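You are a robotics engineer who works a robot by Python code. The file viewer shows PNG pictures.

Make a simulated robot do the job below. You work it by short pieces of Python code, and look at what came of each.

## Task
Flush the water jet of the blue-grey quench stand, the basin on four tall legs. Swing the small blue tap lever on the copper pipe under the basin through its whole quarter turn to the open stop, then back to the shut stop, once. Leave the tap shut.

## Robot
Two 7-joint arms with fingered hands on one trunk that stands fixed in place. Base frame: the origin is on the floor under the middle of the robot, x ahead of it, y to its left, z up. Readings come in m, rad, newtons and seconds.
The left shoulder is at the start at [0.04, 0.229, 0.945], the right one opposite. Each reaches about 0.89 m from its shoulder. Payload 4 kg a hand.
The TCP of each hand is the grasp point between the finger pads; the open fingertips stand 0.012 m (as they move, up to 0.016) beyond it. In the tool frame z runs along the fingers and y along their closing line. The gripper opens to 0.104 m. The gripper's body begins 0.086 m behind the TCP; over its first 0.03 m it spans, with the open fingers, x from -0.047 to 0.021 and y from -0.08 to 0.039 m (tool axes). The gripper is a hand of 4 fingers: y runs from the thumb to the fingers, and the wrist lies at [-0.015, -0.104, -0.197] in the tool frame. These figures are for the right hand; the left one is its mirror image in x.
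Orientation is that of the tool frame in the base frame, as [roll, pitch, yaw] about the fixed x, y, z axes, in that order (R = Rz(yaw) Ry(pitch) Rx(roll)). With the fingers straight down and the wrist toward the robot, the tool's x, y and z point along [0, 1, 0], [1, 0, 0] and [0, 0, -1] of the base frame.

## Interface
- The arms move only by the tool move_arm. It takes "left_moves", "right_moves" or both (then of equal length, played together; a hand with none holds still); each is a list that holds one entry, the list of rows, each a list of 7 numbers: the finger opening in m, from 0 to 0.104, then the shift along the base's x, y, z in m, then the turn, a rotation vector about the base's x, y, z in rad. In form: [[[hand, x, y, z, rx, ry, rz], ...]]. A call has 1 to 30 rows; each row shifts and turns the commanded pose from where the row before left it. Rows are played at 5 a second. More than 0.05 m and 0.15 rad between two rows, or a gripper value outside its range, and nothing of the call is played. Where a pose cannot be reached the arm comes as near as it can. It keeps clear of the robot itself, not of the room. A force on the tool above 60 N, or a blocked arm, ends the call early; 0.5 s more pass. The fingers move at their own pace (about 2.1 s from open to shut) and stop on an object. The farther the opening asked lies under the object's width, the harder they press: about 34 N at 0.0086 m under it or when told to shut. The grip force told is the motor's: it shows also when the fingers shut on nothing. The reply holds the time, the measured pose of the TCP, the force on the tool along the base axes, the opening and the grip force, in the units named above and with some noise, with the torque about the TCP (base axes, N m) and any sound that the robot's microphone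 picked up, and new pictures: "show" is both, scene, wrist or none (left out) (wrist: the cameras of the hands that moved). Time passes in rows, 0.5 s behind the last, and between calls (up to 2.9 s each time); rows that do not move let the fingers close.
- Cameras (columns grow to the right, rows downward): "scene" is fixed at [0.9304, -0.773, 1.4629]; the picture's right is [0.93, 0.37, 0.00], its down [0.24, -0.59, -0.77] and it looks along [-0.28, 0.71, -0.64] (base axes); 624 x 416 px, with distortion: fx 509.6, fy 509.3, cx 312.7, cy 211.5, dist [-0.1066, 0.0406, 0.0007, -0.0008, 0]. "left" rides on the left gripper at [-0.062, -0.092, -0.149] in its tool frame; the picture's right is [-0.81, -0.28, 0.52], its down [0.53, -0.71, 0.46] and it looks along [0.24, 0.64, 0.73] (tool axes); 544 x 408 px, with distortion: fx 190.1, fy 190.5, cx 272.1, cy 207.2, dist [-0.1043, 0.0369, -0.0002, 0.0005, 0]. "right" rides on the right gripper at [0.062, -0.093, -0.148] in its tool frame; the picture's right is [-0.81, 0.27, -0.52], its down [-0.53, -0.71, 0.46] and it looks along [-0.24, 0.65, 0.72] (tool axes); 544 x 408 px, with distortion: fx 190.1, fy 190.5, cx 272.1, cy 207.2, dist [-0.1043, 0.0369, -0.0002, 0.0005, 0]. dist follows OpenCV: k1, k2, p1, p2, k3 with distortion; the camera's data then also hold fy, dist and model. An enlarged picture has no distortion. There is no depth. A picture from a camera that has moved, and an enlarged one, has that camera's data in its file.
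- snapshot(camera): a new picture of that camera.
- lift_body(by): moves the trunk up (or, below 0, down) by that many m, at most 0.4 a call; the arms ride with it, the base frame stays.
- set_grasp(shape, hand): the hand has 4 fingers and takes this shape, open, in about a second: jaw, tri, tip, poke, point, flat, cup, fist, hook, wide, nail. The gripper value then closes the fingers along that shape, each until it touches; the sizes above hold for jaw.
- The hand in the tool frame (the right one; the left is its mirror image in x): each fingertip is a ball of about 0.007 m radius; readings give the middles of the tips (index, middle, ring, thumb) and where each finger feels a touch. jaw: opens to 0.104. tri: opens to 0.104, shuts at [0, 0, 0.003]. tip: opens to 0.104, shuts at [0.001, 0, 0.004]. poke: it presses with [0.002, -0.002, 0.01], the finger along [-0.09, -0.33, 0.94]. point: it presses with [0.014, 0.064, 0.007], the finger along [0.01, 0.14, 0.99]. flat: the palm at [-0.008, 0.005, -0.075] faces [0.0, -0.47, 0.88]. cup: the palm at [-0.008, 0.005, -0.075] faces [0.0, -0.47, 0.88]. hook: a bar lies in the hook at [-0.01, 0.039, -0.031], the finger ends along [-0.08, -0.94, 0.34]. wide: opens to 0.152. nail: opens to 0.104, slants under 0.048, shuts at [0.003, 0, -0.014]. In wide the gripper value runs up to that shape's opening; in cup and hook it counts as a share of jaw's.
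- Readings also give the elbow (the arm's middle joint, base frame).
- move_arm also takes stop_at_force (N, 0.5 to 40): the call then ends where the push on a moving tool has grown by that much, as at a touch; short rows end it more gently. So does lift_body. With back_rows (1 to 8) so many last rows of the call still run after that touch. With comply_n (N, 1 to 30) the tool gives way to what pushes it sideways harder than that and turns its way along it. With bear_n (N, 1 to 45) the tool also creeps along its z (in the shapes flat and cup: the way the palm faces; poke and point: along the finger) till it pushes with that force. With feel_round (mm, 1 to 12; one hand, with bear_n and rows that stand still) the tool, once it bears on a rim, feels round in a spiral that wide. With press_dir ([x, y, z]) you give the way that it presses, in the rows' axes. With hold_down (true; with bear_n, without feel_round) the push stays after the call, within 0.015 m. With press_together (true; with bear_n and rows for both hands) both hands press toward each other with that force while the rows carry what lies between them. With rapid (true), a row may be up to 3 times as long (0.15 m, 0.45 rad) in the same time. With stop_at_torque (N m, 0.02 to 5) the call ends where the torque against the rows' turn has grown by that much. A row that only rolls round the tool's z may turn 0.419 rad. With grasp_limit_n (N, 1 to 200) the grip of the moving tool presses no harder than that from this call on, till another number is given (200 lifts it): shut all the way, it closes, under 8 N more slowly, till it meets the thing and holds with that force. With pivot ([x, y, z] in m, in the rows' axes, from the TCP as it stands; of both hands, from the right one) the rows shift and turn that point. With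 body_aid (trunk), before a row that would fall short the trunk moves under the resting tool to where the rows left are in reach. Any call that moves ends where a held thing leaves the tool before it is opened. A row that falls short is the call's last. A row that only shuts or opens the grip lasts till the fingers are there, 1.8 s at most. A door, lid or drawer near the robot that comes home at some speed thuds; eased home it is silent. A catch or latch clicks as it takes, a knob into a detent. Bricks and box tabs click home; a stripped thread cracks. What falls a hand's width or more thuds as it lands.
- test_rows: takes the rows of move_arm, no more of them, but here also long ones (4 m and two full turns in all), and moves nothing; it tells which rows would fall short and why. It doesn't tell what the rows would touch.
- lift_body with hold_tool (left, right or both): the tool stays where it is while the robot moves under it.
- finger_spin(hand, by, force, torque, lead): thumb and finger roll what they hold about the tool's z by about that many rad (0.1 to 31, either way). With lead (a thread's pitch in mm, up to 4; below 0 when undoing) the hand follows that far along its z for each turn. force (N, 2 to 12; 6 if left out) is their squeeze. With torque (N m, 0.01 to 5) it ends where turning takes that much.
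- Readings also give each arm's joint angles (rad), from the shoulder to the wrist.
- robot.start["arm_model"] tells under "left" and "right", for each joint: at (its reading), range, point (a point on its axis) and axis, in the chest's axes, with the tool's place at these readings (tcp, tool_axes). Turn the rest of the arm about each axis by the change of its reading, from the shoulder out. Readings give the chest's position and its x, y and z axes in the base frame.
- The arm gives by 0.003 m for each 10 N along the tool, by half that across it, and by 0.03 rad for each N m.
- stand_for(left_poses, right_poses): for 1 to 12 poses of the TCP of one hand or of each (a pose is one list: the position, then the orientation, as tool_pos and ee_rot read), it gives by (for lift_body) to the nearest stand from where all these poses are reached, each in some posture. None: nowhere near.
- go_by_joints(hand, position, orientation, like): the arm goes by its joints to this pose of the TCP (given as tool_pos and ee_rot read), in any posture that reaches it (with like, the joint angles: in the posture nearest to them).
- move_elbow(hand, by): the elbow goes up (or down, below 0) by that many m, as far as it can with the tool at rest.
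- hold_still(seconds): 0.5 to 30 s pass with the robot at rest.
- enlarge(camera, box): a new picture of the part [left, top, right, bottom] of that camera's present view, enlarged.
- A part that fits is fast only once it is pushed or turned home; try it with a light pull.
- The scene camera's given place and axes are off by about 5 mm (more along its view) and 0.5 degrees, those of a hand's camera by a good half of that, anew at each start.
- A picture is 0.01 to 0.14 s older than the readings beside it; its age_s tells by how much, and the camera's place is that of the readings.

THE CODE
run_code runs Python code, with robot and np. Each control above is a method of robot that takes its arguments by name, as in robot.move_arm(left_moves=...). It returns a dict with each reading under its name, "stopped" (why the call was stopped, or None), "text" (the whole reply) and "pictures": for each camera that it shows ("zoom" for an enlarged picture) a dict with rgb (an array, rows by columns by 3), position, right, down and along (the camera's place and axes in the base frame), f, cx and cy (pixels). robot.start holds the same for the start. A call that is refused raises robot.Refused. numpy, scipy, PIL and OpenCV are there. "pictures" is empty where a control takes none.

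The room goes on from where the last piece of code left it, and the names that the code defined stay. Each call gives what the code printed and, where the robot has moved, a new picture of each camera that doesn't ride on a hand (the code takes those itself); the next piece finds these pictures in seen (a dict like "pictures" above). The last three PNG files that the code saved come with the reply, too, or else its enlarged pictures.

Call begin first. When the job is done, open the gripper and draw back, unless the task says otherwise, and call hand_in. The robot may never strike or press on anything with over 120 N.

Request:
begin()

```text
The code runs in /workdir/runs/start0.
time: 0.0
left_tool_pos: [0.5127, 0.2404, 0.7941]
left_ee_rot: [-3.14, -0.003, 1.57]
left_wrist_force: [-0.3, 0.1, 0.0]
left_ft_torque: [0.02, 0.01, 0.0]
left_gripper_width: 0.1034
left_grip_force: 0.0
left_shape: jaw
left_fingertips: [[-0.0063, 0.0581, 0.0031], [0.0106, 0.0591, 0.0047], [0.0277, 0.0592, -0.0005], [-0.0002, -0.0596, 0.0013]]
left_joint angles: [0.796, 0.653, -0.372, 2.182, 0.719, -1.958, 0.682]
left_elbow: [0.2601, 0.4299, 0.7685]
right_tool_pos: [0.5504, -0.2604, 0.7364]
right_ee_rot: [-3.14, -0.001, 1.57]
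right_wrist_force: [0.2, -0.1, -0.1]
right_ft_torque: [-0.04, -0.01, -0.01]
right_gripper_width: 0.1035
right_grip_force: 0.1
right_shape: jaw
right_fingertips: [[0.0061, 0.0582, 0.0021], [-0.0112, 0.0592, 0.0042], [-0.0277, 0.0591, 0.0007], [-0.0003, -0.0585, 0.0019]]
right_joint angles: [0.796, 0.827, -0.579, 2.047, 0.756, -1.627, 0.73]
right_elbow: [0.234, -0.4726, 0.7916]
trunk travel left (down, up): [-0.15, 0.357]
chest position: [0.0127, -0.0008, 0.9452]
chest axes: [[0.9999, -0.0004, -0.0135], [0.0004, 1.0, 0.0], [0.0135, 0.0, 0.9999]]
at 0 s; pictures: scene
```

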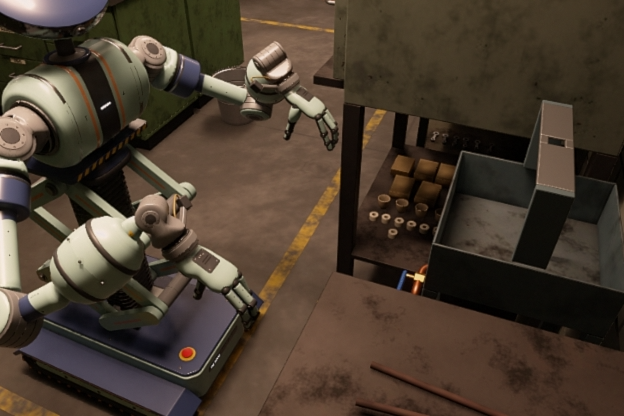

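```python
from PIL import Image
import json
def save(p,name,scale=1):
    im=Image.fromarray(p['rgb'].astype(np.uint8))
    if scale!=1: im=im.resize((int(im.width*scale),int(im.height*scale)),Image.LANCZOS)
    im.save(name)
z=robot.enlarge(camera='scene',box=[370,240,474,310])
print(z['text'])
save(z['pictures']['zoom'],'z.png')
for c in ['left','right']:
    s=robot.snapshot(camera=c)
    p=s['pictures'][c]
    print({k:v for k,v in p.items() if k!='rgb'})
    save(p,c+'.png',2)
print(robot.start.keys())
print(robot.start['arm_model'])
```

```text
5.80 times; it has an f, cx and cy of its own
{'position': array([0.4197, 0.18  , 0.9436]), 'right': array([-0.278 , -0.809 , -0.5179]), 'down': array([-0.713 ,  0.5351, -0.4531]), 'along': array([ 0.6438,  0.2433, -0.7255]), 'f': 190.1, 'cx': 272.1, 'cy': 207.2, 'fy': 190.5, 'dist': array([-0.1043,  0.0369, -0.0002,  0.0005,  0.    ]), 'model': 'radial', 'age_s': 0.024}
{'position': array([ 0.4587, -0.1983,  0.8862]), 'right': array([ 0.2764, -0.8092,  0.5184]), 'down': array([-0.7135, -0.5342, -0.4534]), 'along': array([ 0.6438, -0.2445, -0.7251]), 'f': 190.1, 'cx': 272.1, 'cy': 207.2, 'fy': 190.5, 'dist': array([-0.1043,  0.0369, -0.0002,  0.0005,  0.    ]), 'model': 'radial', 'age_s': 0.039}
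dict_keys(['stopped', 'text', 'time', 'left_tool_pos', 'left_ee_rot', 'left_wrist_force', 'left_ft_torque', 'left_gripper_width', 'left_grip_force', 'left_shape', 'left_fingertips', 'left_joint angles', 'left_elbow', 'right_tool_pos', 'right_ee_rot', 'right_wrist_force', 'right_ft_torque', 'right_gripper_width', 'right_grip_force', 'right_shape', 'right_fingertips', 'right_joint angles', 'right_elbow', 'trunk travel left (down, up)', 'chest position', 'chest axes', 'pictures', 'arm_model'])
{'left': {'at': [0.79587, 0.65328, -0.37106, 2.18219, 0.71925, -1.95826, 0.6819], 'range': [[-1.15192, 2.96706], [-0.40143, 2.56563], [-2.56563, 2.56563], [0.03491, 2.51327], [-2.86234, 2.86234], [-2.00713, 2.00713], [-3.00197, 3.00197]], 'point': [[0.0272, 0.1579, 0.0007], [0.0272, 0.2289, 0.0007], [0.0866, 0.2917, -0.0559], [0.2497, 0.4295, -0.1722], [0.311, 0.3806, -0.1017], [0.3812, 0.2552, 0.0575], [0.4155, 0.2552, 0.0145]], 'axis': [[0.0, -1.0, 0.0], [0.6899, 0.0, 0.7239], [-0.5749, -0.6077, 0.5479], [0.1598, -0.7401, -0.6532], [-0.3272, 0.5846, -0.7424], [-0.4933, -0.7758, -0.3935], [-0.6226, -0.001, 0.7825]], 'slides': [False, False, False, False, False, False, False], 'tcp': [0.4908, 0.2404, -0.1369], 'tool_axes': [[0.0002, 1.0, 0.0014], [0.9997, -0.0002, 0.0263], [0.0263, 0.0014, -0.9997]]}, 'right': {'at': [0.79552, 0.82729, -0.57858, 2.04779, 0.75573, -1.62682, 0.73007], 'range': [[-1.15192, 2.96706], [-0.40143, 2.56563], [-2.56563, 2.56563], [0.03491, 2.51327], [-2.86234, 2.86234], [-2.00713, 2.00713], [-3.00197, 3.00197]], 'point': [[0.0272, -0.1579, 0.0007], [0.0272, -0.2289, 0.0007], [0.0778, -0.305, -0.0476], [0.2224, -0.4712, -0.1503], [0.303, -0.4187, -0.1072], [0.4204, -0.2756, 0.0013], [0.4546, -0.2757, -0.0418]], 'axis': [[0.0, -1.0, 0.0], [-0.6902, 0.0, -0.7236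], [0.4898, -0.7361, -0.4672], [-0.0685, -0.5667, 0.8211], [0.5472, 0.6668, 0.5058], [0.5223, -0.7443, 0.4162], [0.6224, -0.001, -0.7827]], 'slides': [False, False, False, False, False, False, False], 'tcp': [0.5299, -0.2609, -0.1932], 'tool_axes': [[-0.0004, 1.0, -0.0015], [0.9997, 0.0004, 0.026], [0.026, -0.0015, -0.9997]]}}
at 0 s; pictures: z.png, left.png, right.png
```

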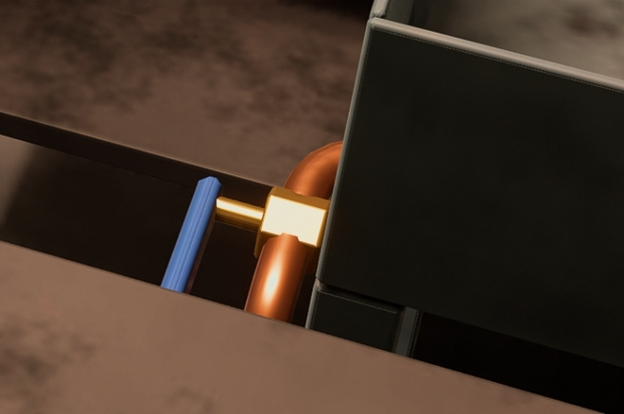

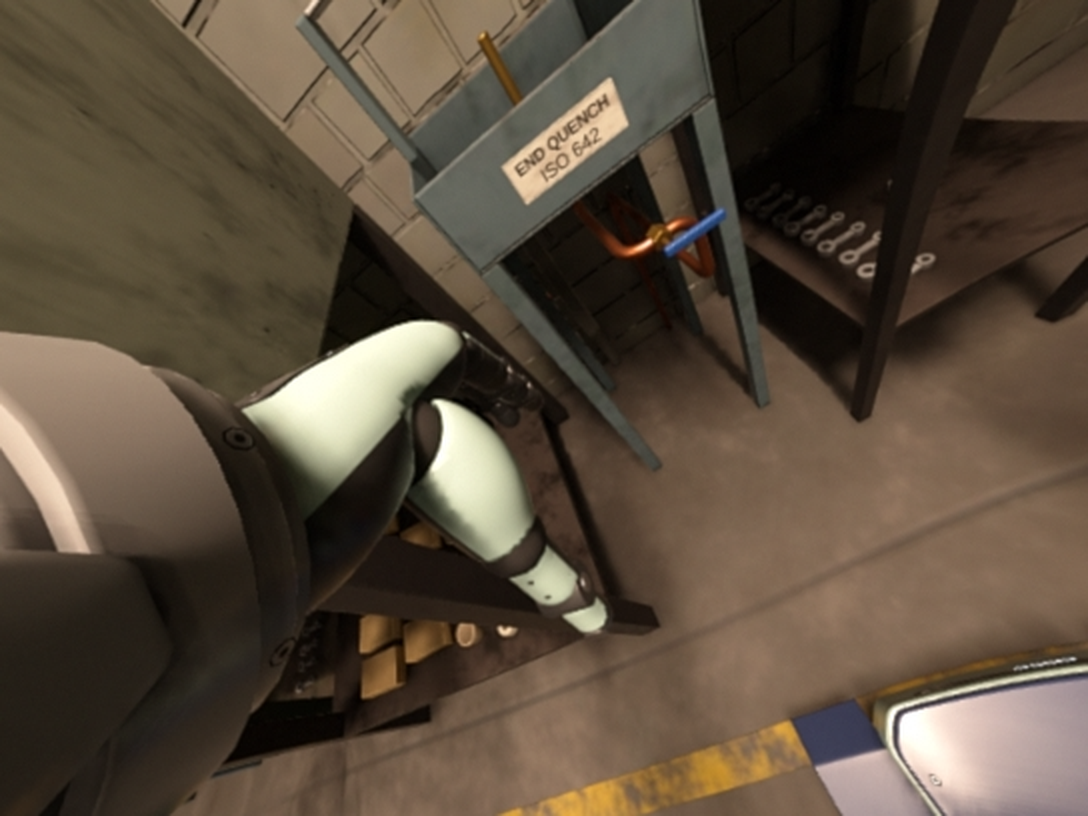

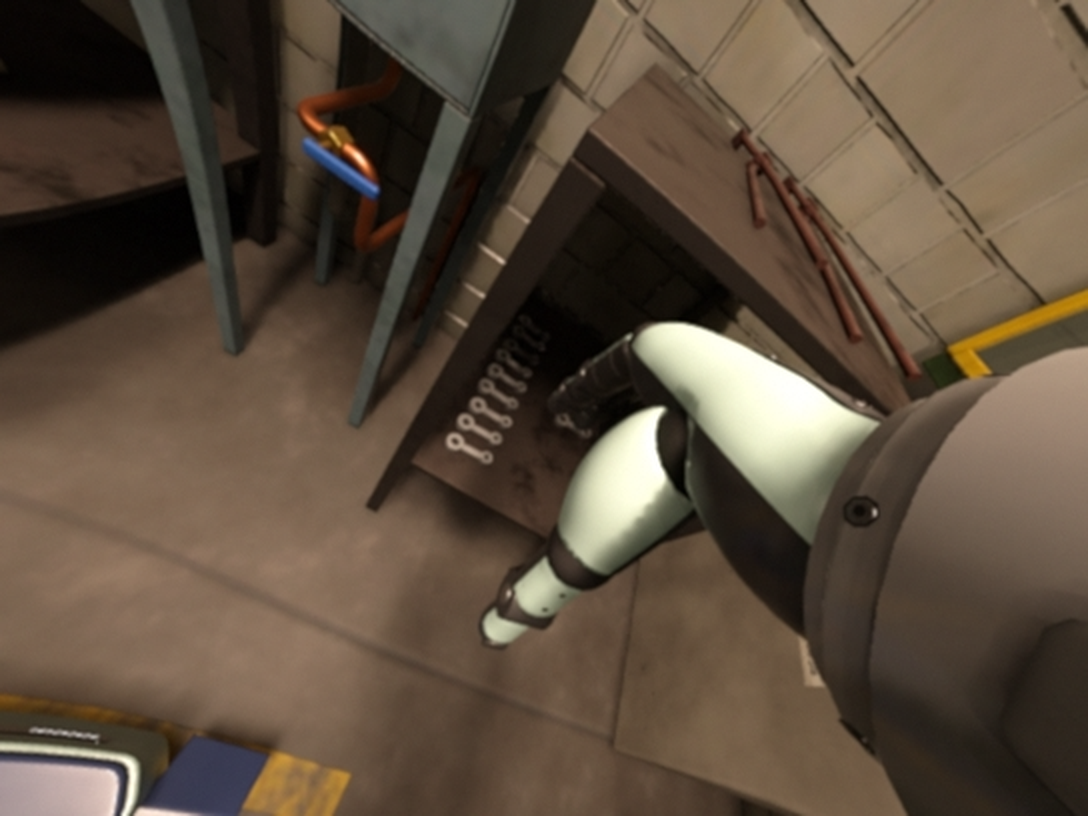

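```python
zs=z['pictures']['zoom']
zl=robot.enlarge(camera='left',box=[290,75,390,150])['pictures']['zoom']
zr=robot.enlarge(camera='right',box=[125,40,225,115])['pictures']['zoom']
for p in (zs,zl,zr): print({k:v for k,v in p.items() if k!='rgb'},p['rgb'].shape)
save(zl,'zl.png',2);save(zr,'zr.png',2)
```

```text
{'position': array([ 0.9304, -0.773 ,  1.4629]), 'right': array([0.9287, 0.3707, 0.    ]), 'down': array([ 0.2372, -0.5942, -0.7685]), 'along': array([-0.2849,  0.7138, -0.6398]), 'f': 2954.5, 'cx': -329.2, 'cy': -165.7, 'age_s': 0.05} (414, 624, 3)
{'position': array([0.4197, 0.18  , 0.9436]), 'right': array([-0.278 , -0.809 , -0.5179]), 'down': array([-0.713 ,  0.5351, -0.4531]), 'along': array([ 0.6438,  0.2433, -0.7255]), 'f': 931.7, 'cx': -81.5, 'cy': 692.1, 'age_s': 0.024} (410, 544, 3)
{'position': array([ 0.4587, -0.1983,  0.8862]), 'right': array([ 0.2764, -0.8092,  0.5184]), 'down': array([-0.7135, -0.5342, -0.4534]), 'along': array([ 0.6438, -0.2445, -0.7251]), 'f': 914.9, 'cx': 770.9, 'cy': 865.6, 'age_s': 0.039} (410, 544, 3)
at 0 s; pictures: zl.png, zr.png
```

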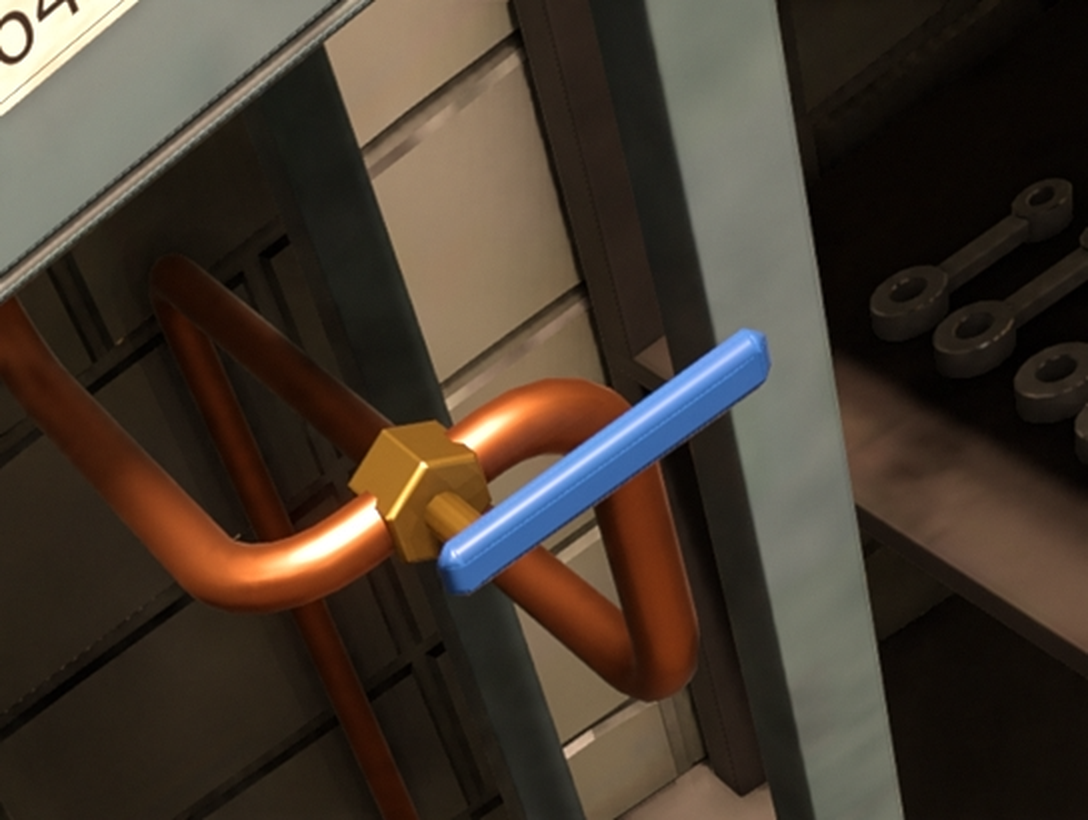

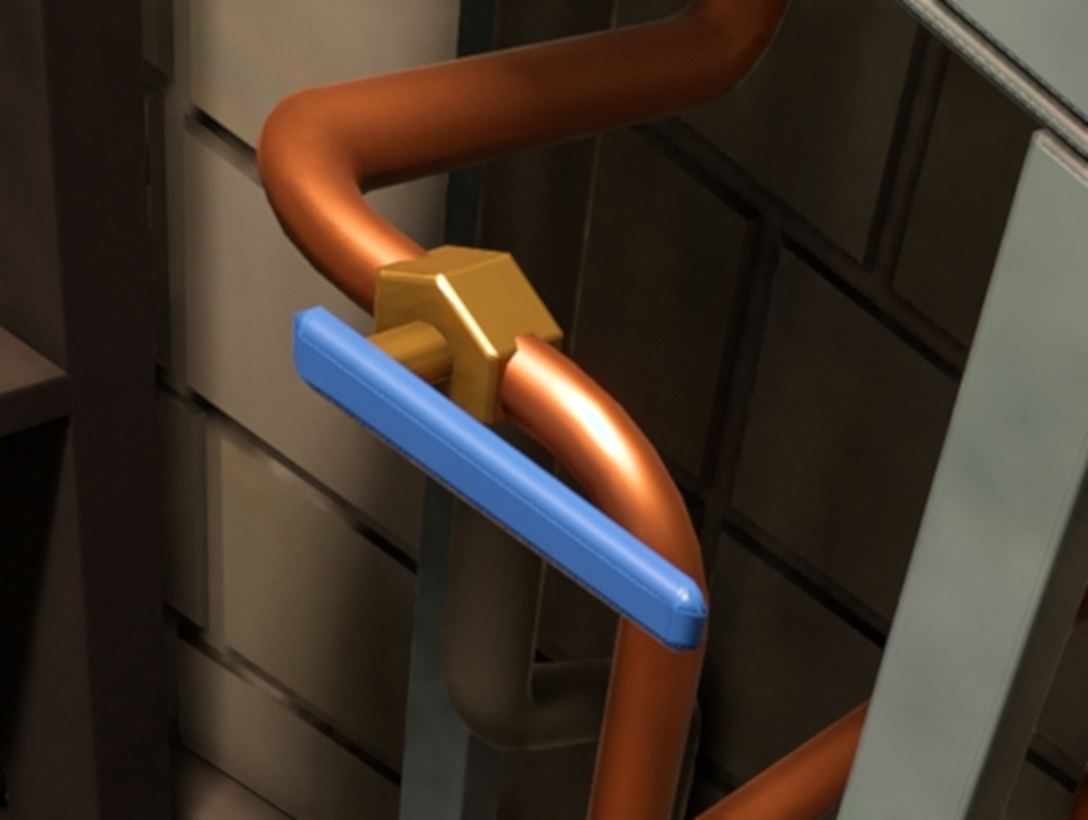

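```python
import cv2
def ray(p,u,v):
    if 'dist' in p:
        K=np.array([[p['f'],0,p['cx']],[0,p.get('fy',p['f']),p['cy']],[0,0,1]])
        x,y=cv2.undistortPointsIter(np.array([[[u,v]]],float),K,np.array(p['dist']),None,None,(3,100,1e-9))[0,0]
    else:
        x=(u-p['cx'])/p['f'];y=(v-p['cy'])/p['f']
    d=np.array(p['along'])+x*np.array(p['right'])+y*np.array(p['down'])
    return np.array(p['position']),d/np.linalg.norm(d)
def tri(*obs):
    A=np.zeros((3,3));b=np.zeros(3);rs=[]
    for p,u,v in obs:
        o,d=ray(p,u,v);M=np.eye(3)-np.outer(d,d);A+=M;b+=M@o;rs.append((o,M))
    X=np.linalg.solve(A,b)
    return X.round(4),[round(float(np.linalg.norm(M@(X-o))),4) for o,M in rs]
def proj(p,X):
    d=np.array(X)-p['position'];c=np.array([d@p['right'],d@p['down'],d@p['along']])
    if 'dist' in p:
        K=np.array([[p['f'],0,p['cx']],[0,p.get('fy',p['f']),p['cy']],[0,0,1]])
        return cv2.projectPoints(c[None],np.zeros(3),np.zeros(3),K,np.array(p['dist']))[0][0,0]
    return np.array([p['cx']+p['f']*c[0]/c[2],p['cy']+p['f']*c[1]/c[2]])
print('pivot end',tri((zl,455/2,570/2),(zr,312/2,340/2)))
print('pivot end 3',tri((zl,455/2,570/2),(zr,312/2,340/2),(zs,208,186)))
print('tip',tri((zl,755/2,355/2),(zr,685/2,615/2)))
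print('hex top front vertex',tri((zl,424/2,466/2),(zr,440/2,277/2)))
print('hex top back vertex',tri((zl,388/2,427/2),(zr,510/2,252/2)))
print('stem base',tri((zl,442/2,510/2),(zr,432/2,350/2)))
print('stem base 3',tri((zl,442/2,510/2),(zr,432/2,350/2),(zs,262,218)))
pl=robot.snapshot(camera='left')['pictures']['left'];pr=robot.snapshot(camera='right')['pictures']['right']
print('basin bottom right',tri((pl,714/2,99/2),(pr,471/2,115/2)))
print('leg foot right',tri((pl,763/2,405/2),(pr,355/2,425/2)))
print('leg foot left',tri((pl,656/2,469/2),(pr,232/2,353/2)))
print('table foot',tri((pl,860/2,419/2),(pr,372/2,509/2)))
```

```text
pivot end (array([0.8229, 0.0593, 0.619 ]), [0.0016, 0.0016])
pivot end 3 (array([0.8277, 0.0582, 0.6138]), [0.0007, 0.0051, 0.0046])
tip (array([ 0.8226, -0.0213,  0.6191]), [0.0018, 0.0018])
hex top front vertex (array([0.847 , 0.0506, 0.6324]), [0.0017, 0.0017])
hex top back vertex (array([0.8674, 0.0495, 0.6342]), [0.0018, 0.0018])
stem base (array([0.8461, 0.0503, 0.6183]), [0.0014, 0.0014])
stem base 3 (array([0.8512, 0.0493, 0.6133]), [0.0008, 0.0048, 0.0042])
basin bottom right (array([ 0.8779, -0.0673,  0.7201]), [0.0049, 0.0049])
leg foot right (array([ 0.8949, -0.0587, -0.0273]), [0.0028, 0.0028])
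leg foot left (array([ 0.8934,  0.2629, -0.0301]), [0.0017, 0.0017])
table foot (array([ 0.7418, -0.2018, -0.0364]), [0.0007, 0.0007])
at 0 s; pictures: none, as the robot has not moved
```

```python
from scipy.spatial.transform import Rotation as Rot
ps=robot.snapshot(camera='scene')['pictures']['scene']
save(ps,'s.png',2)
def onz(p,u,v,z):
    o,d=ray(p,u,v);return (o+d*(z-o[2])/d[2]).round(3)
print('furnace leg foot',onz(pl,655/2,618/2,0),onz(ps,345,273,0))
print('table corner',tri((ps,336,272),(pr,589/2,130/2)))
print('basin top right',tri((ps,432,243),(pl,695/2,0)))
print('basin top left',tri((ps,461,152),(pl,414/2,197/2)))
def pose(pos,R): return list(map(float,pos))+list(map(float,Rot.from_matrix(R).as_euler('xyz')))
def Rfrom(y,z):
    z=np.array(z,float);z/=np.linalg.norm(z);y=np.array(y,float);y-=z*(y@z);y/=np.linalg.norm(y)
    return np.column_stack([np.cross(y,z),y,z])
P=np.array([0.825,0.05,0.617])
for hand in ['left','right']:
  for nm,y0 in [('thumb up',[0,0,-1]),('thumb down',[0,0,1])]:
    for sg in (1,-1):
        L=[]
        for a in np.linspace(0,sg*np.pi/2,4):
            Q=Rot.from_rotvec([a,0,0]).as_matrix()
            L.append(pose(P+Q@np.array([0,-0.05,0]),Q@Rfrom(y0,[1,0,0])))
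        try:
            r=robot.stand_for(**{hand+'_poses':L});print(hand,nm,'down' if sg>0 else 'up',r['text'])
        except Exception as e: print(hand,nm,sg,e)
```

```text
furnace leg foot [0.557 0.426 0.   ] [0.537 0.556 0.   ]
table corner (array([ 0.7404, -0.1836,  0.8148]), [0.0033, 0.0033])
basin top right (array([ 0.8779, -0.0582,  0.8102]), [0.0083, 0.0083])
basin top left (array([0.885 , 0.2629, 0.8317]), [0.0047, 0.0047])
solution.py:74: UserWarning: Gimbal lock detected. Setting third angle to zero since it is not possible to uniquely determine all angles.
left thumb up down by: None
left thumb up up by: None
left thumb down down by: None
left thumb down up by: None
right thumb up down by: None
right thumb up up by: None
right thumb down down by: None
right thumb down up by: None
at 0 s; pictures: scene, s.png
```

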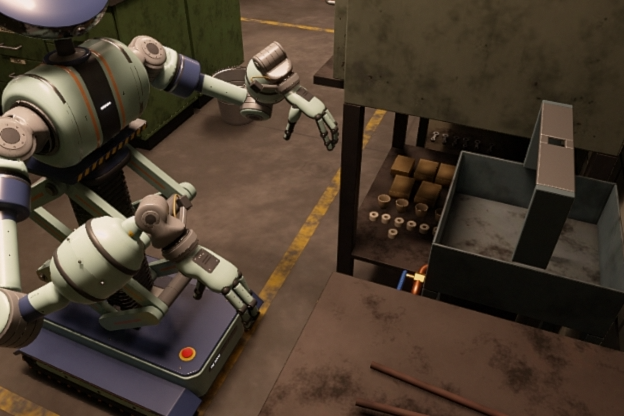

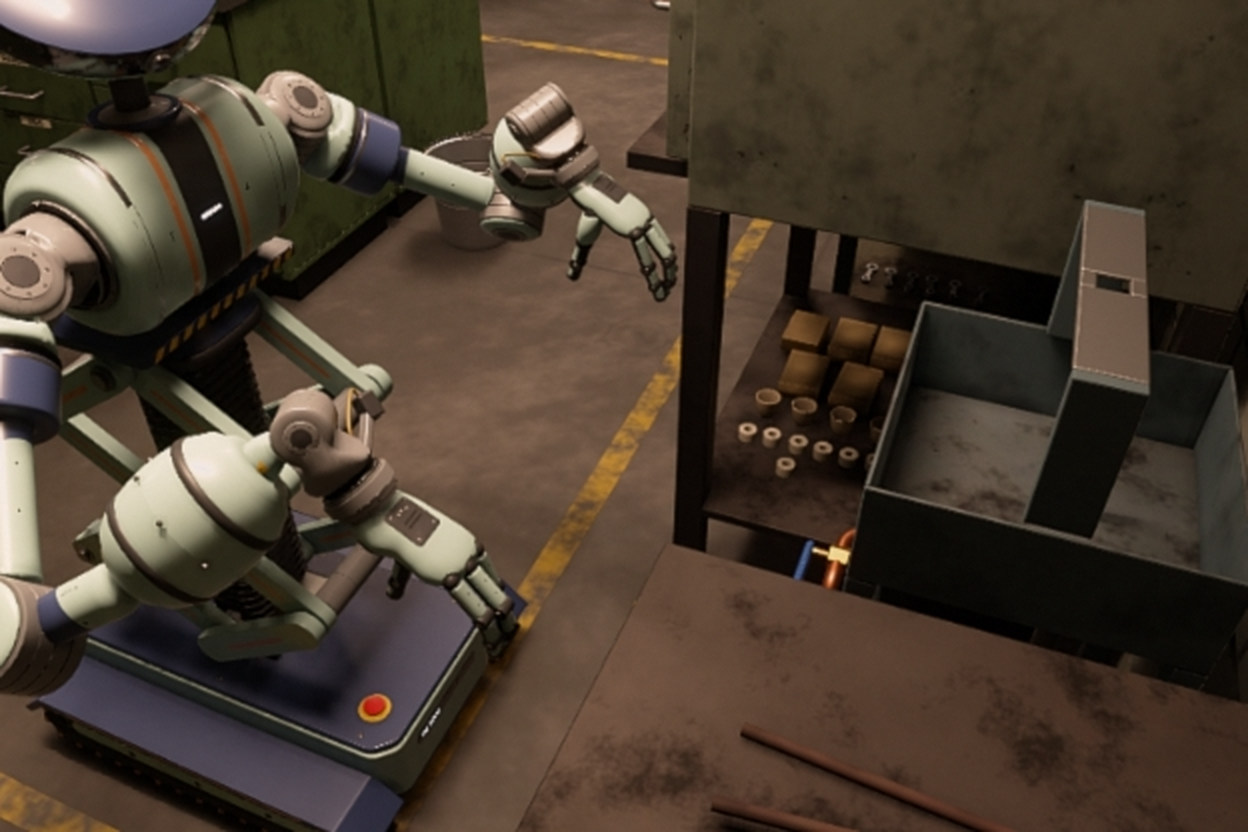

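```python
import warnings;warnings.filterwarnings('ignore')
from scipy.optimize import least_squares
AM=robot.start['arm_model']
def fk(hand,q,chest,axes):
    m=AM[hand];R=np.eye(3);t=np.zeros(3);pts=[]
    for i in range(7):
        p=np.array(m['point'][i]);a=np.array(m['axis'][i]);a=a/np.linalg.norm(a)
        pts.append(R@p+t)
        Ri=Rot.from_rotvec(a*(q[i]-m['at'][i])).as_matrix()
        t=R@(p-Ri@p)+t;R=R@Ri
    C=np.array(axes).T
    tcp=C@(R@np.array(m['tcp'])+t)+chest
    Rt=C@R@np.array(m['tool_axes']).T
    return tcp,Rt,[C@p+chest for p in pts]
s=robot.start
for h in ['left','right']:
    t,R,pts=fk(h,s[h+'_joint angles'],np.array(s['chest position']),s['chest axes'])
    print(t,s[h+'_tool_pos'],R.round(3),pts[3])
# single pose reach tests
for hand in ['left','right']:
  for nm,y0 in [('thumb up',[0,0,-1]),('thumb down',[0,0,1]),('thumb left',[0,-1,0]),('thumb right',[0,1,0])]:
    out=[]
    for X in ([0.825,0,0.617],[0.825,0.05,0.667],[0.825,0.05,0.567]):
        r=robot.stand_for(**{hand+'_poses':[pose(X,Rfrom(y0,[1,0,-0.01]))]});out.append(r['text'])
    print(hand,nm,out)
```

```text
[0.50174216 0.23914628 0.80149828] [0.5127, 0.2404, 0.7941] [[ 0.001  1.     0.013]
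 [ 1.    -0.001  0.002]
 [ 0.002  0.013 -1.   ]] [0.26028935 0.42850043 0.76961685]
[ 0.53993391 -0.26189132  0.74478989] [0.5504, -0.2604, 0.7364] [[ 0.     1.     0.012]
 [ 1.    -0.    -0.001]
 [-0.001  0.012 -1.   ]] [ 0.2329849  -0.47201056  0.79194568]
left thumb up ['by: None', 'by: -0.1', 'by: None']
left thumb down ['by: None', 'by: None', 'by: None']
left thumb left ['by: None', 'by: -0.1', 'by: None']
left thumb right ['by: None', 'by: None', 'by: None']
right thumb up ['by: None', 'by: None', 'by: None']
right thumb down ['by: None', 'by: None', 'by: None']
right thumb left ['by: None', 'by: None', 'by: None']
right thumb right ['by: None', 'by: None', 'by: None']
at 0 s; pictures: scene
```

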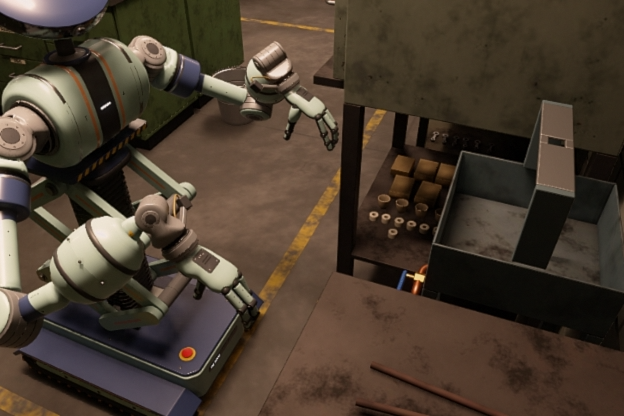

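```python
r=robot.lift_body(by=-0.15)
print(r['text'])
for c in ['left','right']:
    p=robot.snapshot(camera=c)['pictures'][c];save(p,c+'.png',2)
    if c=='left':pl2=p
    else: pr2=p
```

```text
time: 2.4
left_tool_pos: [0.5122, 0.24, 0.6458]
left_ee_rot: [-3.139, -0.003, 1.57]
left_wrist_force: [-1.0, -1.2, -0.2]
left_ft_torque: [0.02, 0.03, 0.01]
left_gripper_width: 0.1034
left_grip_force: 0.0
left_shape: jaw
left_fingertips: [[-0.0063, 0.0581, 0.0031], [0.0106, 0.0591, 0.0047], [0.0277, 0.0592, -0.0005], [-0.0002, -0.0596, 0.0013]]
left_joint angles: [0.794, 0.653, -0.374, 2.176, 0.716, -1.951, 0.679]
left_elbow: [0.2595, 0.4287, 0.6227]
right_tool_pos: [0.5498, -0.2606, 0.5884]
right_ee_rot: [-3.14, -0.001, 1.57]
right_wrist_force: [-0.4, -0.1, 0.4]
right_ft_torque: [0.01, -0.02, 0.0]
right_gripper_width: 0.1035
right_grip_force: 0.0
right_shape: jaw
right_fingertips: [[0.0061, 0.0582, 0.0021], [-0.0112, 0.0592, 0.0042], [-0.0277, 0.0591, 0.0007], [-0.0003, -0.0585, 0.0019]]
right_joint angles: [0.794, 0.824, -0.579, 2.042, 0.752, -1.623, 0.726]
right_elbow: [0.2319, -0.473, 0.6422]
trunk travel left (down, up): [0.0, 0.507]
chest position: [0.0103, 0.0004, 0.7965]
chest axes: [[0.9999, -0.0004, -0.0135], [0.0004, 1.0, 0.0], [0.0135, 0.0, 0.9999]]
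at 2 s; pictures: scene, left.png, right.png
```

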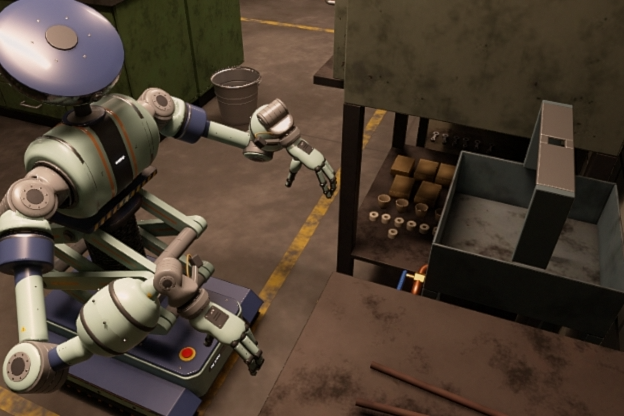

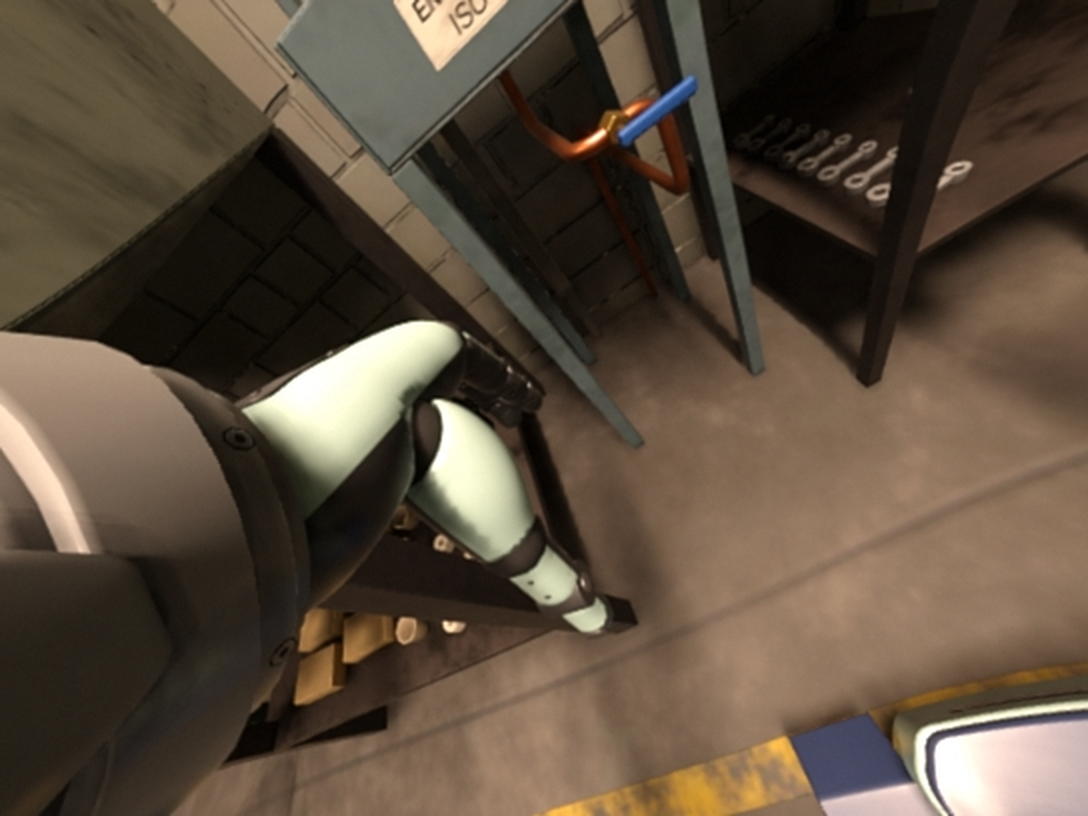

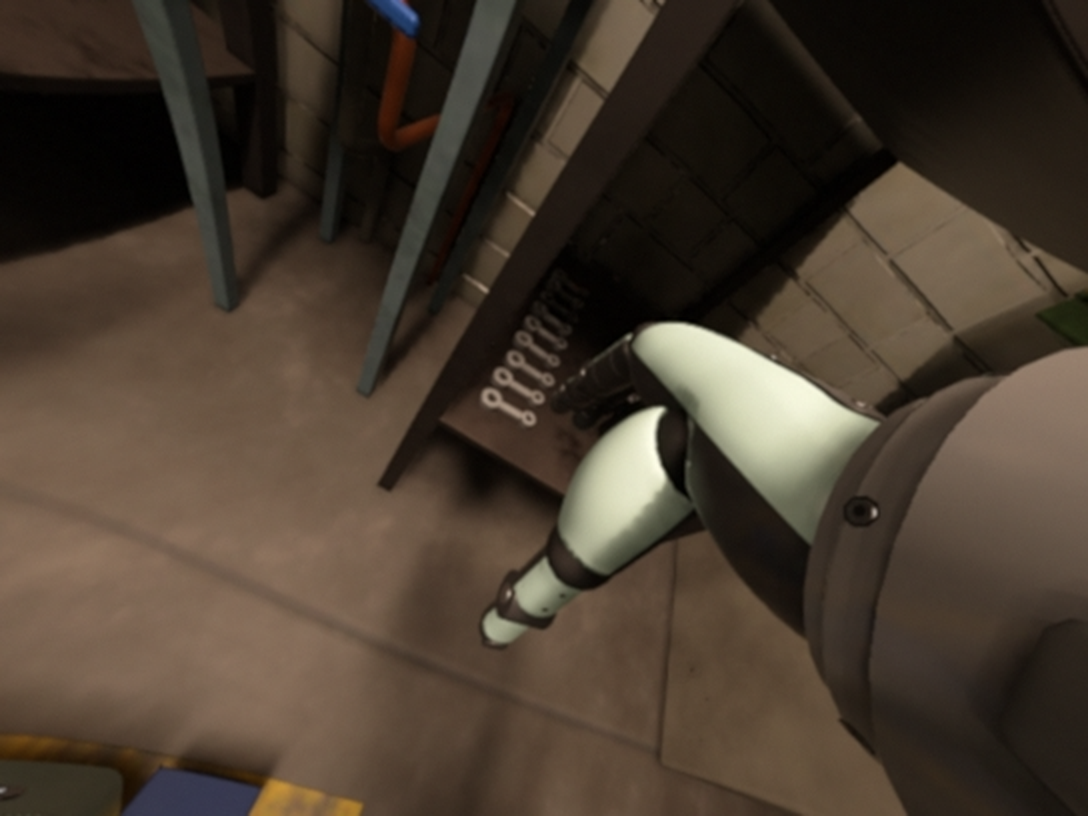

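```python
last=r
def cur(h,r=None):
    r=r or last
    return np.array(r[h+'_tool_pos']),Rot.from_euler('xyz',r[h+'_ee_rot']).as_matrix()
def rows_to(p0,R0,targets,g,dl=None,da=None):
    rows=[]
    for p1,R1 in targets:
        d=np.array(p1)-p0;w=Rot.from_matrix(R1@R0.T).as_rotvec()
        n=1
        if dl: n=max(1,int(np.ceil(max(np.linalg.norm(d)/dl,np.linalg.norm(w)/da))))
        rows+=[[float(g)]+list(map(float,d/n))+list(map(float,w/n))]*n
        p0,R0=np.array(p1),R1
    return rows
def test(h,targets,g=0.04):
    p0,R0=cur(h)
    return robot.test_rows(**{h+'_moves':[rows_to(p0,R0,targets,g)]})['text']
def Qx(a): return Rot.from_rotvec([a,0,0]).as_matrix()
for hand in ['left','right']:
  for nm,y0 in [('thumb up',[0,0,-1]),('thumb down',[0,0,1])]:
    for sg in (1,-1):
        R0=Rfrom(y0,[1,0,0])
        T=[(P+np.array([-0.12,-0.05,0]),R0)]+[(P+Qx(a)@np.array([0,-0.05,0]),Qx(a)@R0) for a in np.linspace(0,sg*np.pi/2,4)]
        try: print(hand,nm,'down' if sg>0 else 'up',test(hand,T))
        except Exception as e: print(e)
```

```text
left thumb up down left hand would fall short: row 4, 5 (row 4: joint 2 at its end (1 is at the shoulder); short by 0.026 m and 0.524 rad; no clear posture reaches the last pose from here; with body_aid the robot looks for a place from which the rows are in reach)
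left fingertips at the last pose, as now bent (base frame): [[0.827, 0.109, 0.573], [0.828, 0.11, 0.556], [0.824, 0.111, 0.539], [0.826, -0.008, 0.567]]
left thumb up up every row is in reach
left fingertips at the last pose, as now bent (base frame): [[0.827, -0.007, 0.661], [0.828, -0.008, 0.678], [0.824, -0.009, 0.695], [0.826, 0.11, 0.667]]
left thumb down down left hand would fall short: row 2, 3, 4 (row 2: the arm is stretched; short by 0.026 m and 0.0 rad; another posture of the arm reaches the last pose; with body_aid the robot looks for a place from which the rows are in reach)
left fingertips at the last pose, as now bent (base frame): [[0.827, -0.007, 0.561], [0.828, -0.008, 0.578], [0.824, -0.009, 0.595], [0.826, 0.11, 0.567]]
left thumb down up left hand would fall short: row 2, 3, 4, 5 (row 2: the arm is stretched; short by 0.026 m and 0.0 rad; no clear posture reaches the last pose from here; it does with the tool turned by [0.0, 0.0, -0.524] rad about the base axes; with body_aid the robot looks for a place from which the rows are in reach)
left fingertips at the last pose, as now bent (base frame): [[0.827, 0.109, 0.673], [0.828, 0.11, 0.656], [0.824, 0.111, 0.639], [0.826, -0.008, 0.667]]
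right thumb up down right hand would fall short: row 1, 2, 3, 4, 5 (row 1: the arm would meet the robot's body; short by 0.049 m and 0.506 rad; another posture of the arm reaches the last pose; with body_aid the robot looks for a place from which the rows are in reach)
right fingertips at the last pose, as now bent (base frame): [[0.827, 0.108, 0.561], [0.828, 0.109, 0.578], [0.824, 0.109, 0.595], [0.826, -0.009, 0.567]]
right thumb up up right hand would fall short: row 1, 2, 3, 4, 5 (row 1: the arm would meet the robot's body; short by 0.049 m and 0.506 rad; no clear posture reaches the last pose from here; with body_aid the robot looks for a place from which the rows are in reach)
right fingertips at the last pose, as now bent (base frame): [[0.827, -0.008, 0.673], [0.828, -0.009, 0.656], [0.824, -0.009, 0.639], [0.826, 0.109, 0.667]]
right thumb down down right hand would fall short: row 2, 3, 4, 5 (row 2: the arm is stretched; short by 0.026 m and 0.0 rad; no clear posture reaches the last pose from here; with body_aid the robot looks for a place from which the rows are in reach)
right fingertips at the last pose, as now bent (base frame): [[0.827, -0.008, 0.573], [0.828, -0.009, 0.556], [0.824, -0.009, 0.539], [0.826, 0.109, 0.567]]
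right thumb down up right hand would fall short: row 2, 3 (row 2: the arm is stretched; short by 0.026 m and 0.0 rad; another posture of the arm reaches the last pose; with body_aid the robot looks for a place from which the rows are in reach)
right fingertips at the last pose, as now bent (base frame): [[0.827, 0.108, 0.661], [0.828, 0.109, 0.678], [0.824, 0.109, 0.695], [0.826, -0.009, 0.667]]
at 2 s; pictures: scene
```

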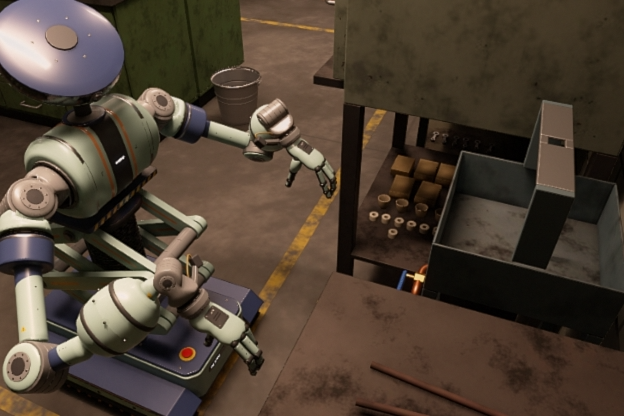

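```python
RU=Rfrom([0,0,-1],[1,0,0])
p0,R0=cur('left')
w=Rot.from_matrix(RU@R0.T).as_rotvec();print(w)
ax=w/np.linalg.norm(w);ang=np.linalg.norm(w)
S=np.array([0.72,0.02,0.617])
for a in (ang,ang-2*np.pi):
    T=[(p0+(S-p0)*t,Rot.from_rotvec(ax*a*t).as_matrix()@R0) for t in np.linspace(0,1,13)[1:]]
    T+=[(P+Qx(b)@np.array([0,-0.055,0]),Qx(b)@RU) for b in np.linspace(0,-np.pi/2*1.1,6)]
    print(ax*a,test('left',T))
    print([ (t[0]+t[1]@np.array([0.015,-0.104,-0.197])).round(2).tolist() for t in T])
```

```text
[ 2.21666627  0.00245104 -2.22241812]
[ 2.21666627  0.00245104 -2.22241812] every row is in reach
left fingertips at the last pose, as now bent (base frame): [[0.827, 0.001, 0.674], [0.828, 0.003, 0.691], [0.824, 0.005, 0.708], [0.826, 0.118, 0.662]]
[[0.43, 0.22, 0.84], [0.44, 0.18, 0.84], [0.45, 0.15, 0.83], [0.46, 0.12, 0.82], [0.47, 0.09, 0.81], [0.48, 0.06, 0.79], [0.48, 0.04, 0.78], [0.49, 0.03, 0.76], [0.49, 0.02, 0.75], [0.5, 0.01, 0.74], [0.51, 0.01, 0.73], [0.52, 0.01, 0.72], [0.63, -0.02, 0.72], [0.63, 0.02, 0.74], [0.63, 0.06, 0.74], [0.63, 0.1, 0.73], [0.63, 0.14, 0.71], [0.63, 0.16, 0.67]]
[-2.22045481 -0.00245523  2.2262165 ] left hand would fall short: row 11, 12, 13, 14, 15, 16, 17, 18 (row 11: the arm would meet the robot's body; short by 0.02 m and 0.209 rad; another posture of the arm reaches the last pose; with body_aid the robot looks for a place from which the rows are in reach)
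left fingertips at the last pose, as now bent (base frame): [[0.827, 0.001, 0.674], [0.828, 0.003, 0.691], [0.824, 0.005, 0.708], [0.826, 0.118, 0.662]]
[[0.42, 0.25, 0.84], [0.43, 0.25, 0.83], [0.44, 0.24, 0.81], [0.45, 0.23, 0.8], [0.45, 0.22, 0.79], [0.46, 0.2, 0.77], [0.46, 0.17, 0.76], [0.47, 0.14, 0.74], [0.48, 0.11, 0.73], [0.49, 0.08, 0.73], [0.5, 0.04, 0.72], [0.52, 0.01, 0.72], [0.63, -0.02, 0.72], [0.63, 0.02, 0.74], [0.63, 0.06, 0.74], [0.63, 0.1, 0.73], [0.63, 0.14, 0.71], [0.63, 0.16, 0.67]]
at 2 s; pictures: scene
```

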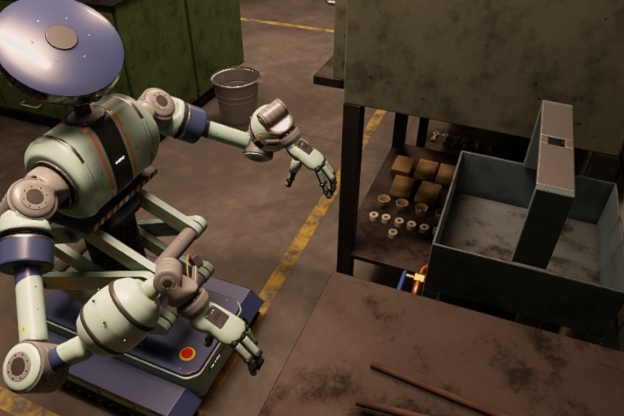

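```python
cmd={}
def brief(r,h='left'):
    print('t',r['time'],'stopped',r['stopped'],'pos',r[h+'_tool_pos'],'F',r[h+'_wrist_force'],'T',r[h+'_ft_torque'],'w',r[h+'_gripper_width'],'gf',r[h+'_grip_force'])
def go(h,targets,g,dl=0.02,da=0.12,start=None,**kw):
    global last
    p0,R0=start or cur(h)
    rows=rows_to(p0,R0,targets,g,dl,da)
    for i in range(0,len(rows),30):
        last=robot.move_arm(**{h+'_moves':[rows[i:i+30]]},**kw)
        if last['stopped']: break
    return last
last=robot.set_grasp(shape='tip',hand='left')
p0,R0=cur('left')
T=[(p0+(S-p0)*t,Rot.from_rotvec(ax*ang*t).as_matrix()@R0) for t in np.linspace(0,1,29)[1:]]
r=go('left',T,0.05,show='wrist')
print(r['text'])
p3=r['pictures']['left'];save(p3,'left.png',2)
```

```text
time: 9.9
left_tool_pos: [0.718, 0.0186, 0.618]
left_ee_rot: [-1.573, -0.003, -1.571]
left_wrist_force: [-0.1, -0.4, 0.3]
left_ft_torque: [-0.01, -0.01, 0.01]
left_gripper_width: 0.0478
left_grip_force: 0.0
left_shape: tip
left_fingertips: [[0.0, 0.0319, 0.0042], [0.0088, -0.0028, -0.0475], [0.0242, -0.0071, -0.0553], [-0.0001, -0.0331, 0.0035]]
left_joint angles: [1.525, 0.262, -1.696, 1.491, 0.592, -1.216, -1.655]
left_elbow: [0.3815, 0.2904, 0.7713]
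right_tool_pos: [0.5497, -0.2608, 0.5867]
right_ee_rot: [-3.14, -0.001, 1.57]
right_wrist_force: [-0.8, -0.8, 0.4]
right_ft_torque: [-0.01, -0.01, 0.01]
right_gripper_width: 0.1035
right_grip_force: 0.2
right_shape: jaw
right_fingertips: [[0.0061, 0.0582, 0.0021], [-0.0112, 0.0592, 0.0042], [-0.0277, 0.0591, 0.0007], [-0.0003, -0.0585, 0.0019]]
right_joint angles: [0.801, 0.824, -0.578, 2.042, 0.757, -1.632, 0.726]
right_elbow: [0.2345, -0.4712, 0.6418]
left joints allow a turn about the tool's z of: [2.269, -2.443]
trunk travel left (down, up): [0.0, 0.507]
chest position: [0.0102, -0.0006, 0.7932]
chest axes: [[0.9999, 0.0, -0.0136], [0.0, 1.0, 0.0], [0.0136, 0.0, 0.9999]]
at 10 s; pictures: scene, left.png
```

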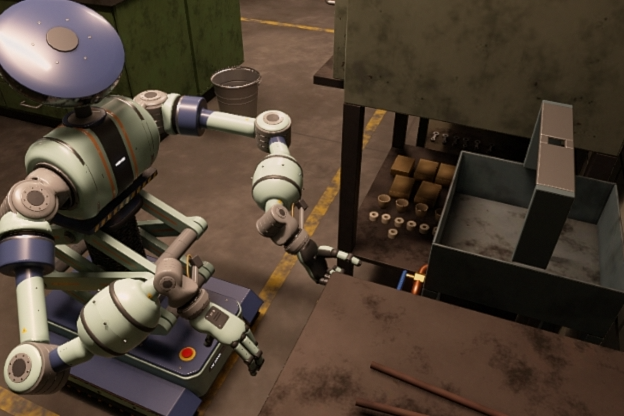

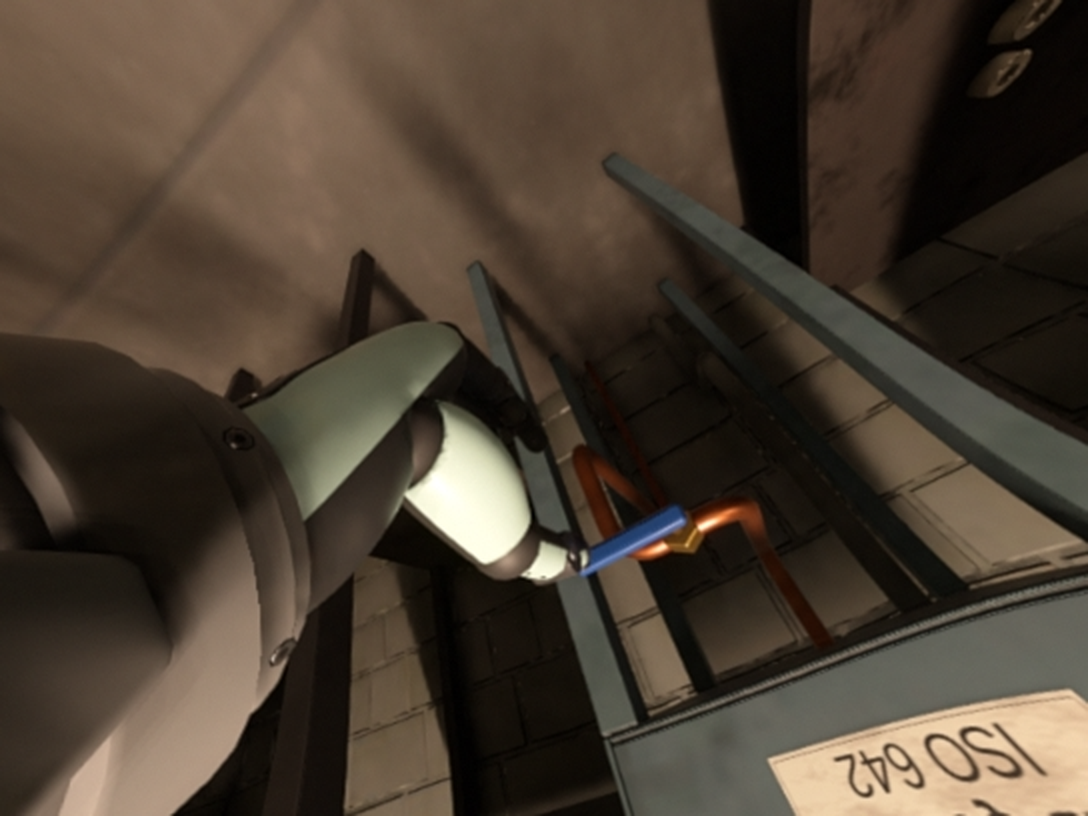

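```python
za=robot.enlarge(camera='left',box=[280,225,380,300])['pictures']['zoom'];save(za,'za.png',2)
pR,RR=cur('right')
Rt=Rot.from_rotvec([0,0,0.15]).as_matrix()@Rot.from_rotvec([0,-0.55,0]).as_matrix()@RR
Tt=np.array([0.58,-0.33,0.82])
print(test('right',[(Tt,Rt)],0.1))
cam={'position':Tt+Rt@np.array([0.062,-0.093,-0.148]),'right':Rt@np.array([-0.81,0.27,-0.52]),'down':Rt@np.array([-0.53,-0.71,0.46]),'along':Rt@np.array([-0.24,0.65,0.72]),'f':190,'cx':272,'cy':207,'dist':pr['dist']}
print(cam['position'],proj(cam,P),proj(cam,[1.04,0.1,0.88]),proj(cam,[1.04,0.1,1.05]))
```

```text
every row is in reach
right fingertips at the last pose, as now bent (base frame): [[0.629, -0.316, 0.849], [0.632, -0.333, 0.849], [0.633, -0.35, 0.853], [0.53, -0.337, 0.789]]
[ 0.41599426 -0.29215812  0.89789165] [105.82209366 166.5400587 ] [183.8576446   82.83529132] [211.31077462  29.18298627]
at 10 s; pictures: scene, za.png
```

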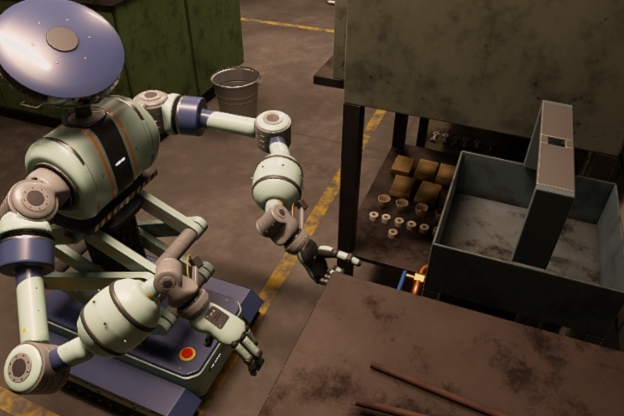

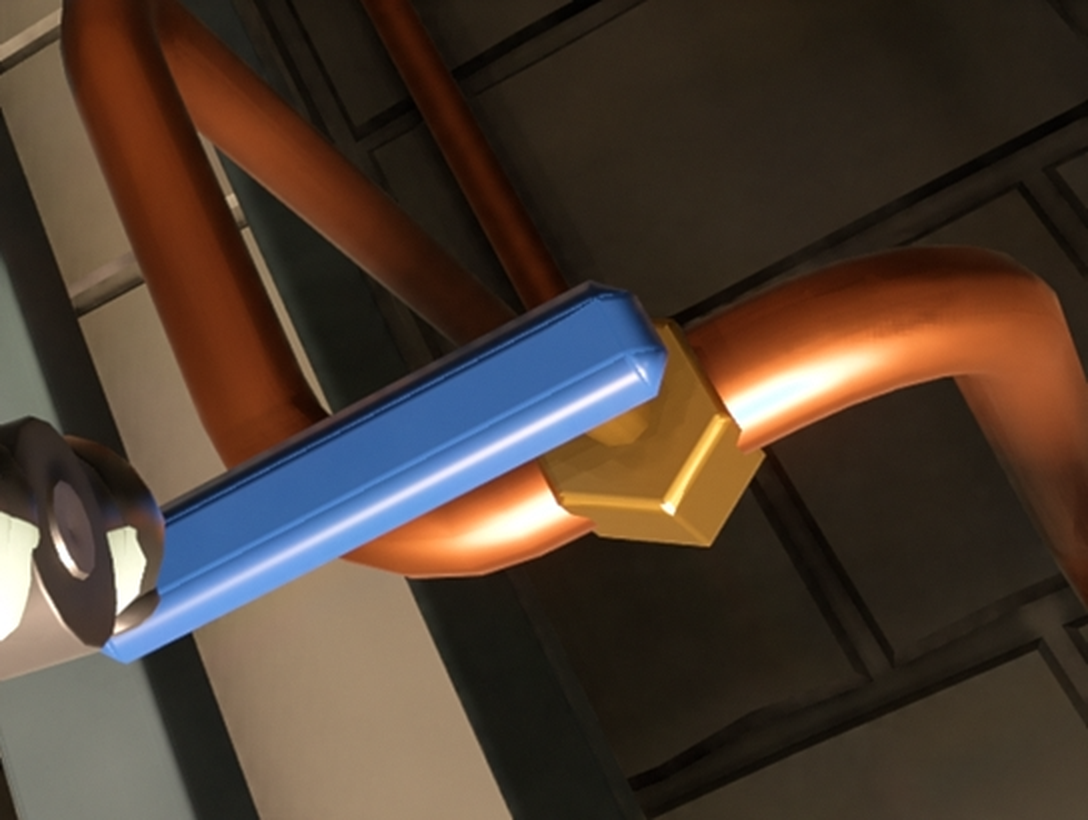

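```python
r=go('right',[(Tt,Rt)],0.1035,show='wrist');brief(r,'right')
pw=r['pictures']['right'];save(pw,'right.png',2)
def zoom_at(c,X,wd=100):
    p=robot.snapshot(camera=c)['pictures'][c]
    u,v=proj(p,X);hh=wd*0.75
    u=min(max(u,wd/2),p['rgb'].shape[1]-wd/2);v=min(max(v,hh/2),p['rgb'].shape[0]-hh/2)
    return robot.enlarge(camera=c,box=[int(u-wd/2),int(v-hh/2),int(u+wd/2),int(v+hh/2)])['pictures']['zoom']
C=np.array([0.825,0.02,0.617])
r=go('left',[([0.76,-0.04,0.60],RU)],0.05);brief(r)
zb=zoom_at('left',C,120);save(zb,'zb.png',2)
r=go('left',[([0.76,0.02,0.53],RU)],0.05);brief(r)
zc=zoom_at('left',C,120);save(zc,'zc.png',2)
```

```text
t 13.6 stopped None pos [0.58, -0.331, 0.8218] F [-0.6, 0.3, -0.2] T [-0.01, 0.01, -0.01] w 0.1035 gf 0.1
t 14.9 stopped None pos [0.7607, -0.0389, 0.599] F [0.1, -0.3, -0.3] T [0.03, -0.02, 0.0] w 0.0478 gf 0.2
t 16.3 stopped None pos [0.7606, 0.0197, 0.5285] F [0.5, 0.2, -0.4] T [0.0, -0.03, -0.01] w 0.0478 gf 0.1
at 16 s; pictures: scene, right.png, zb.png, zc.png
```

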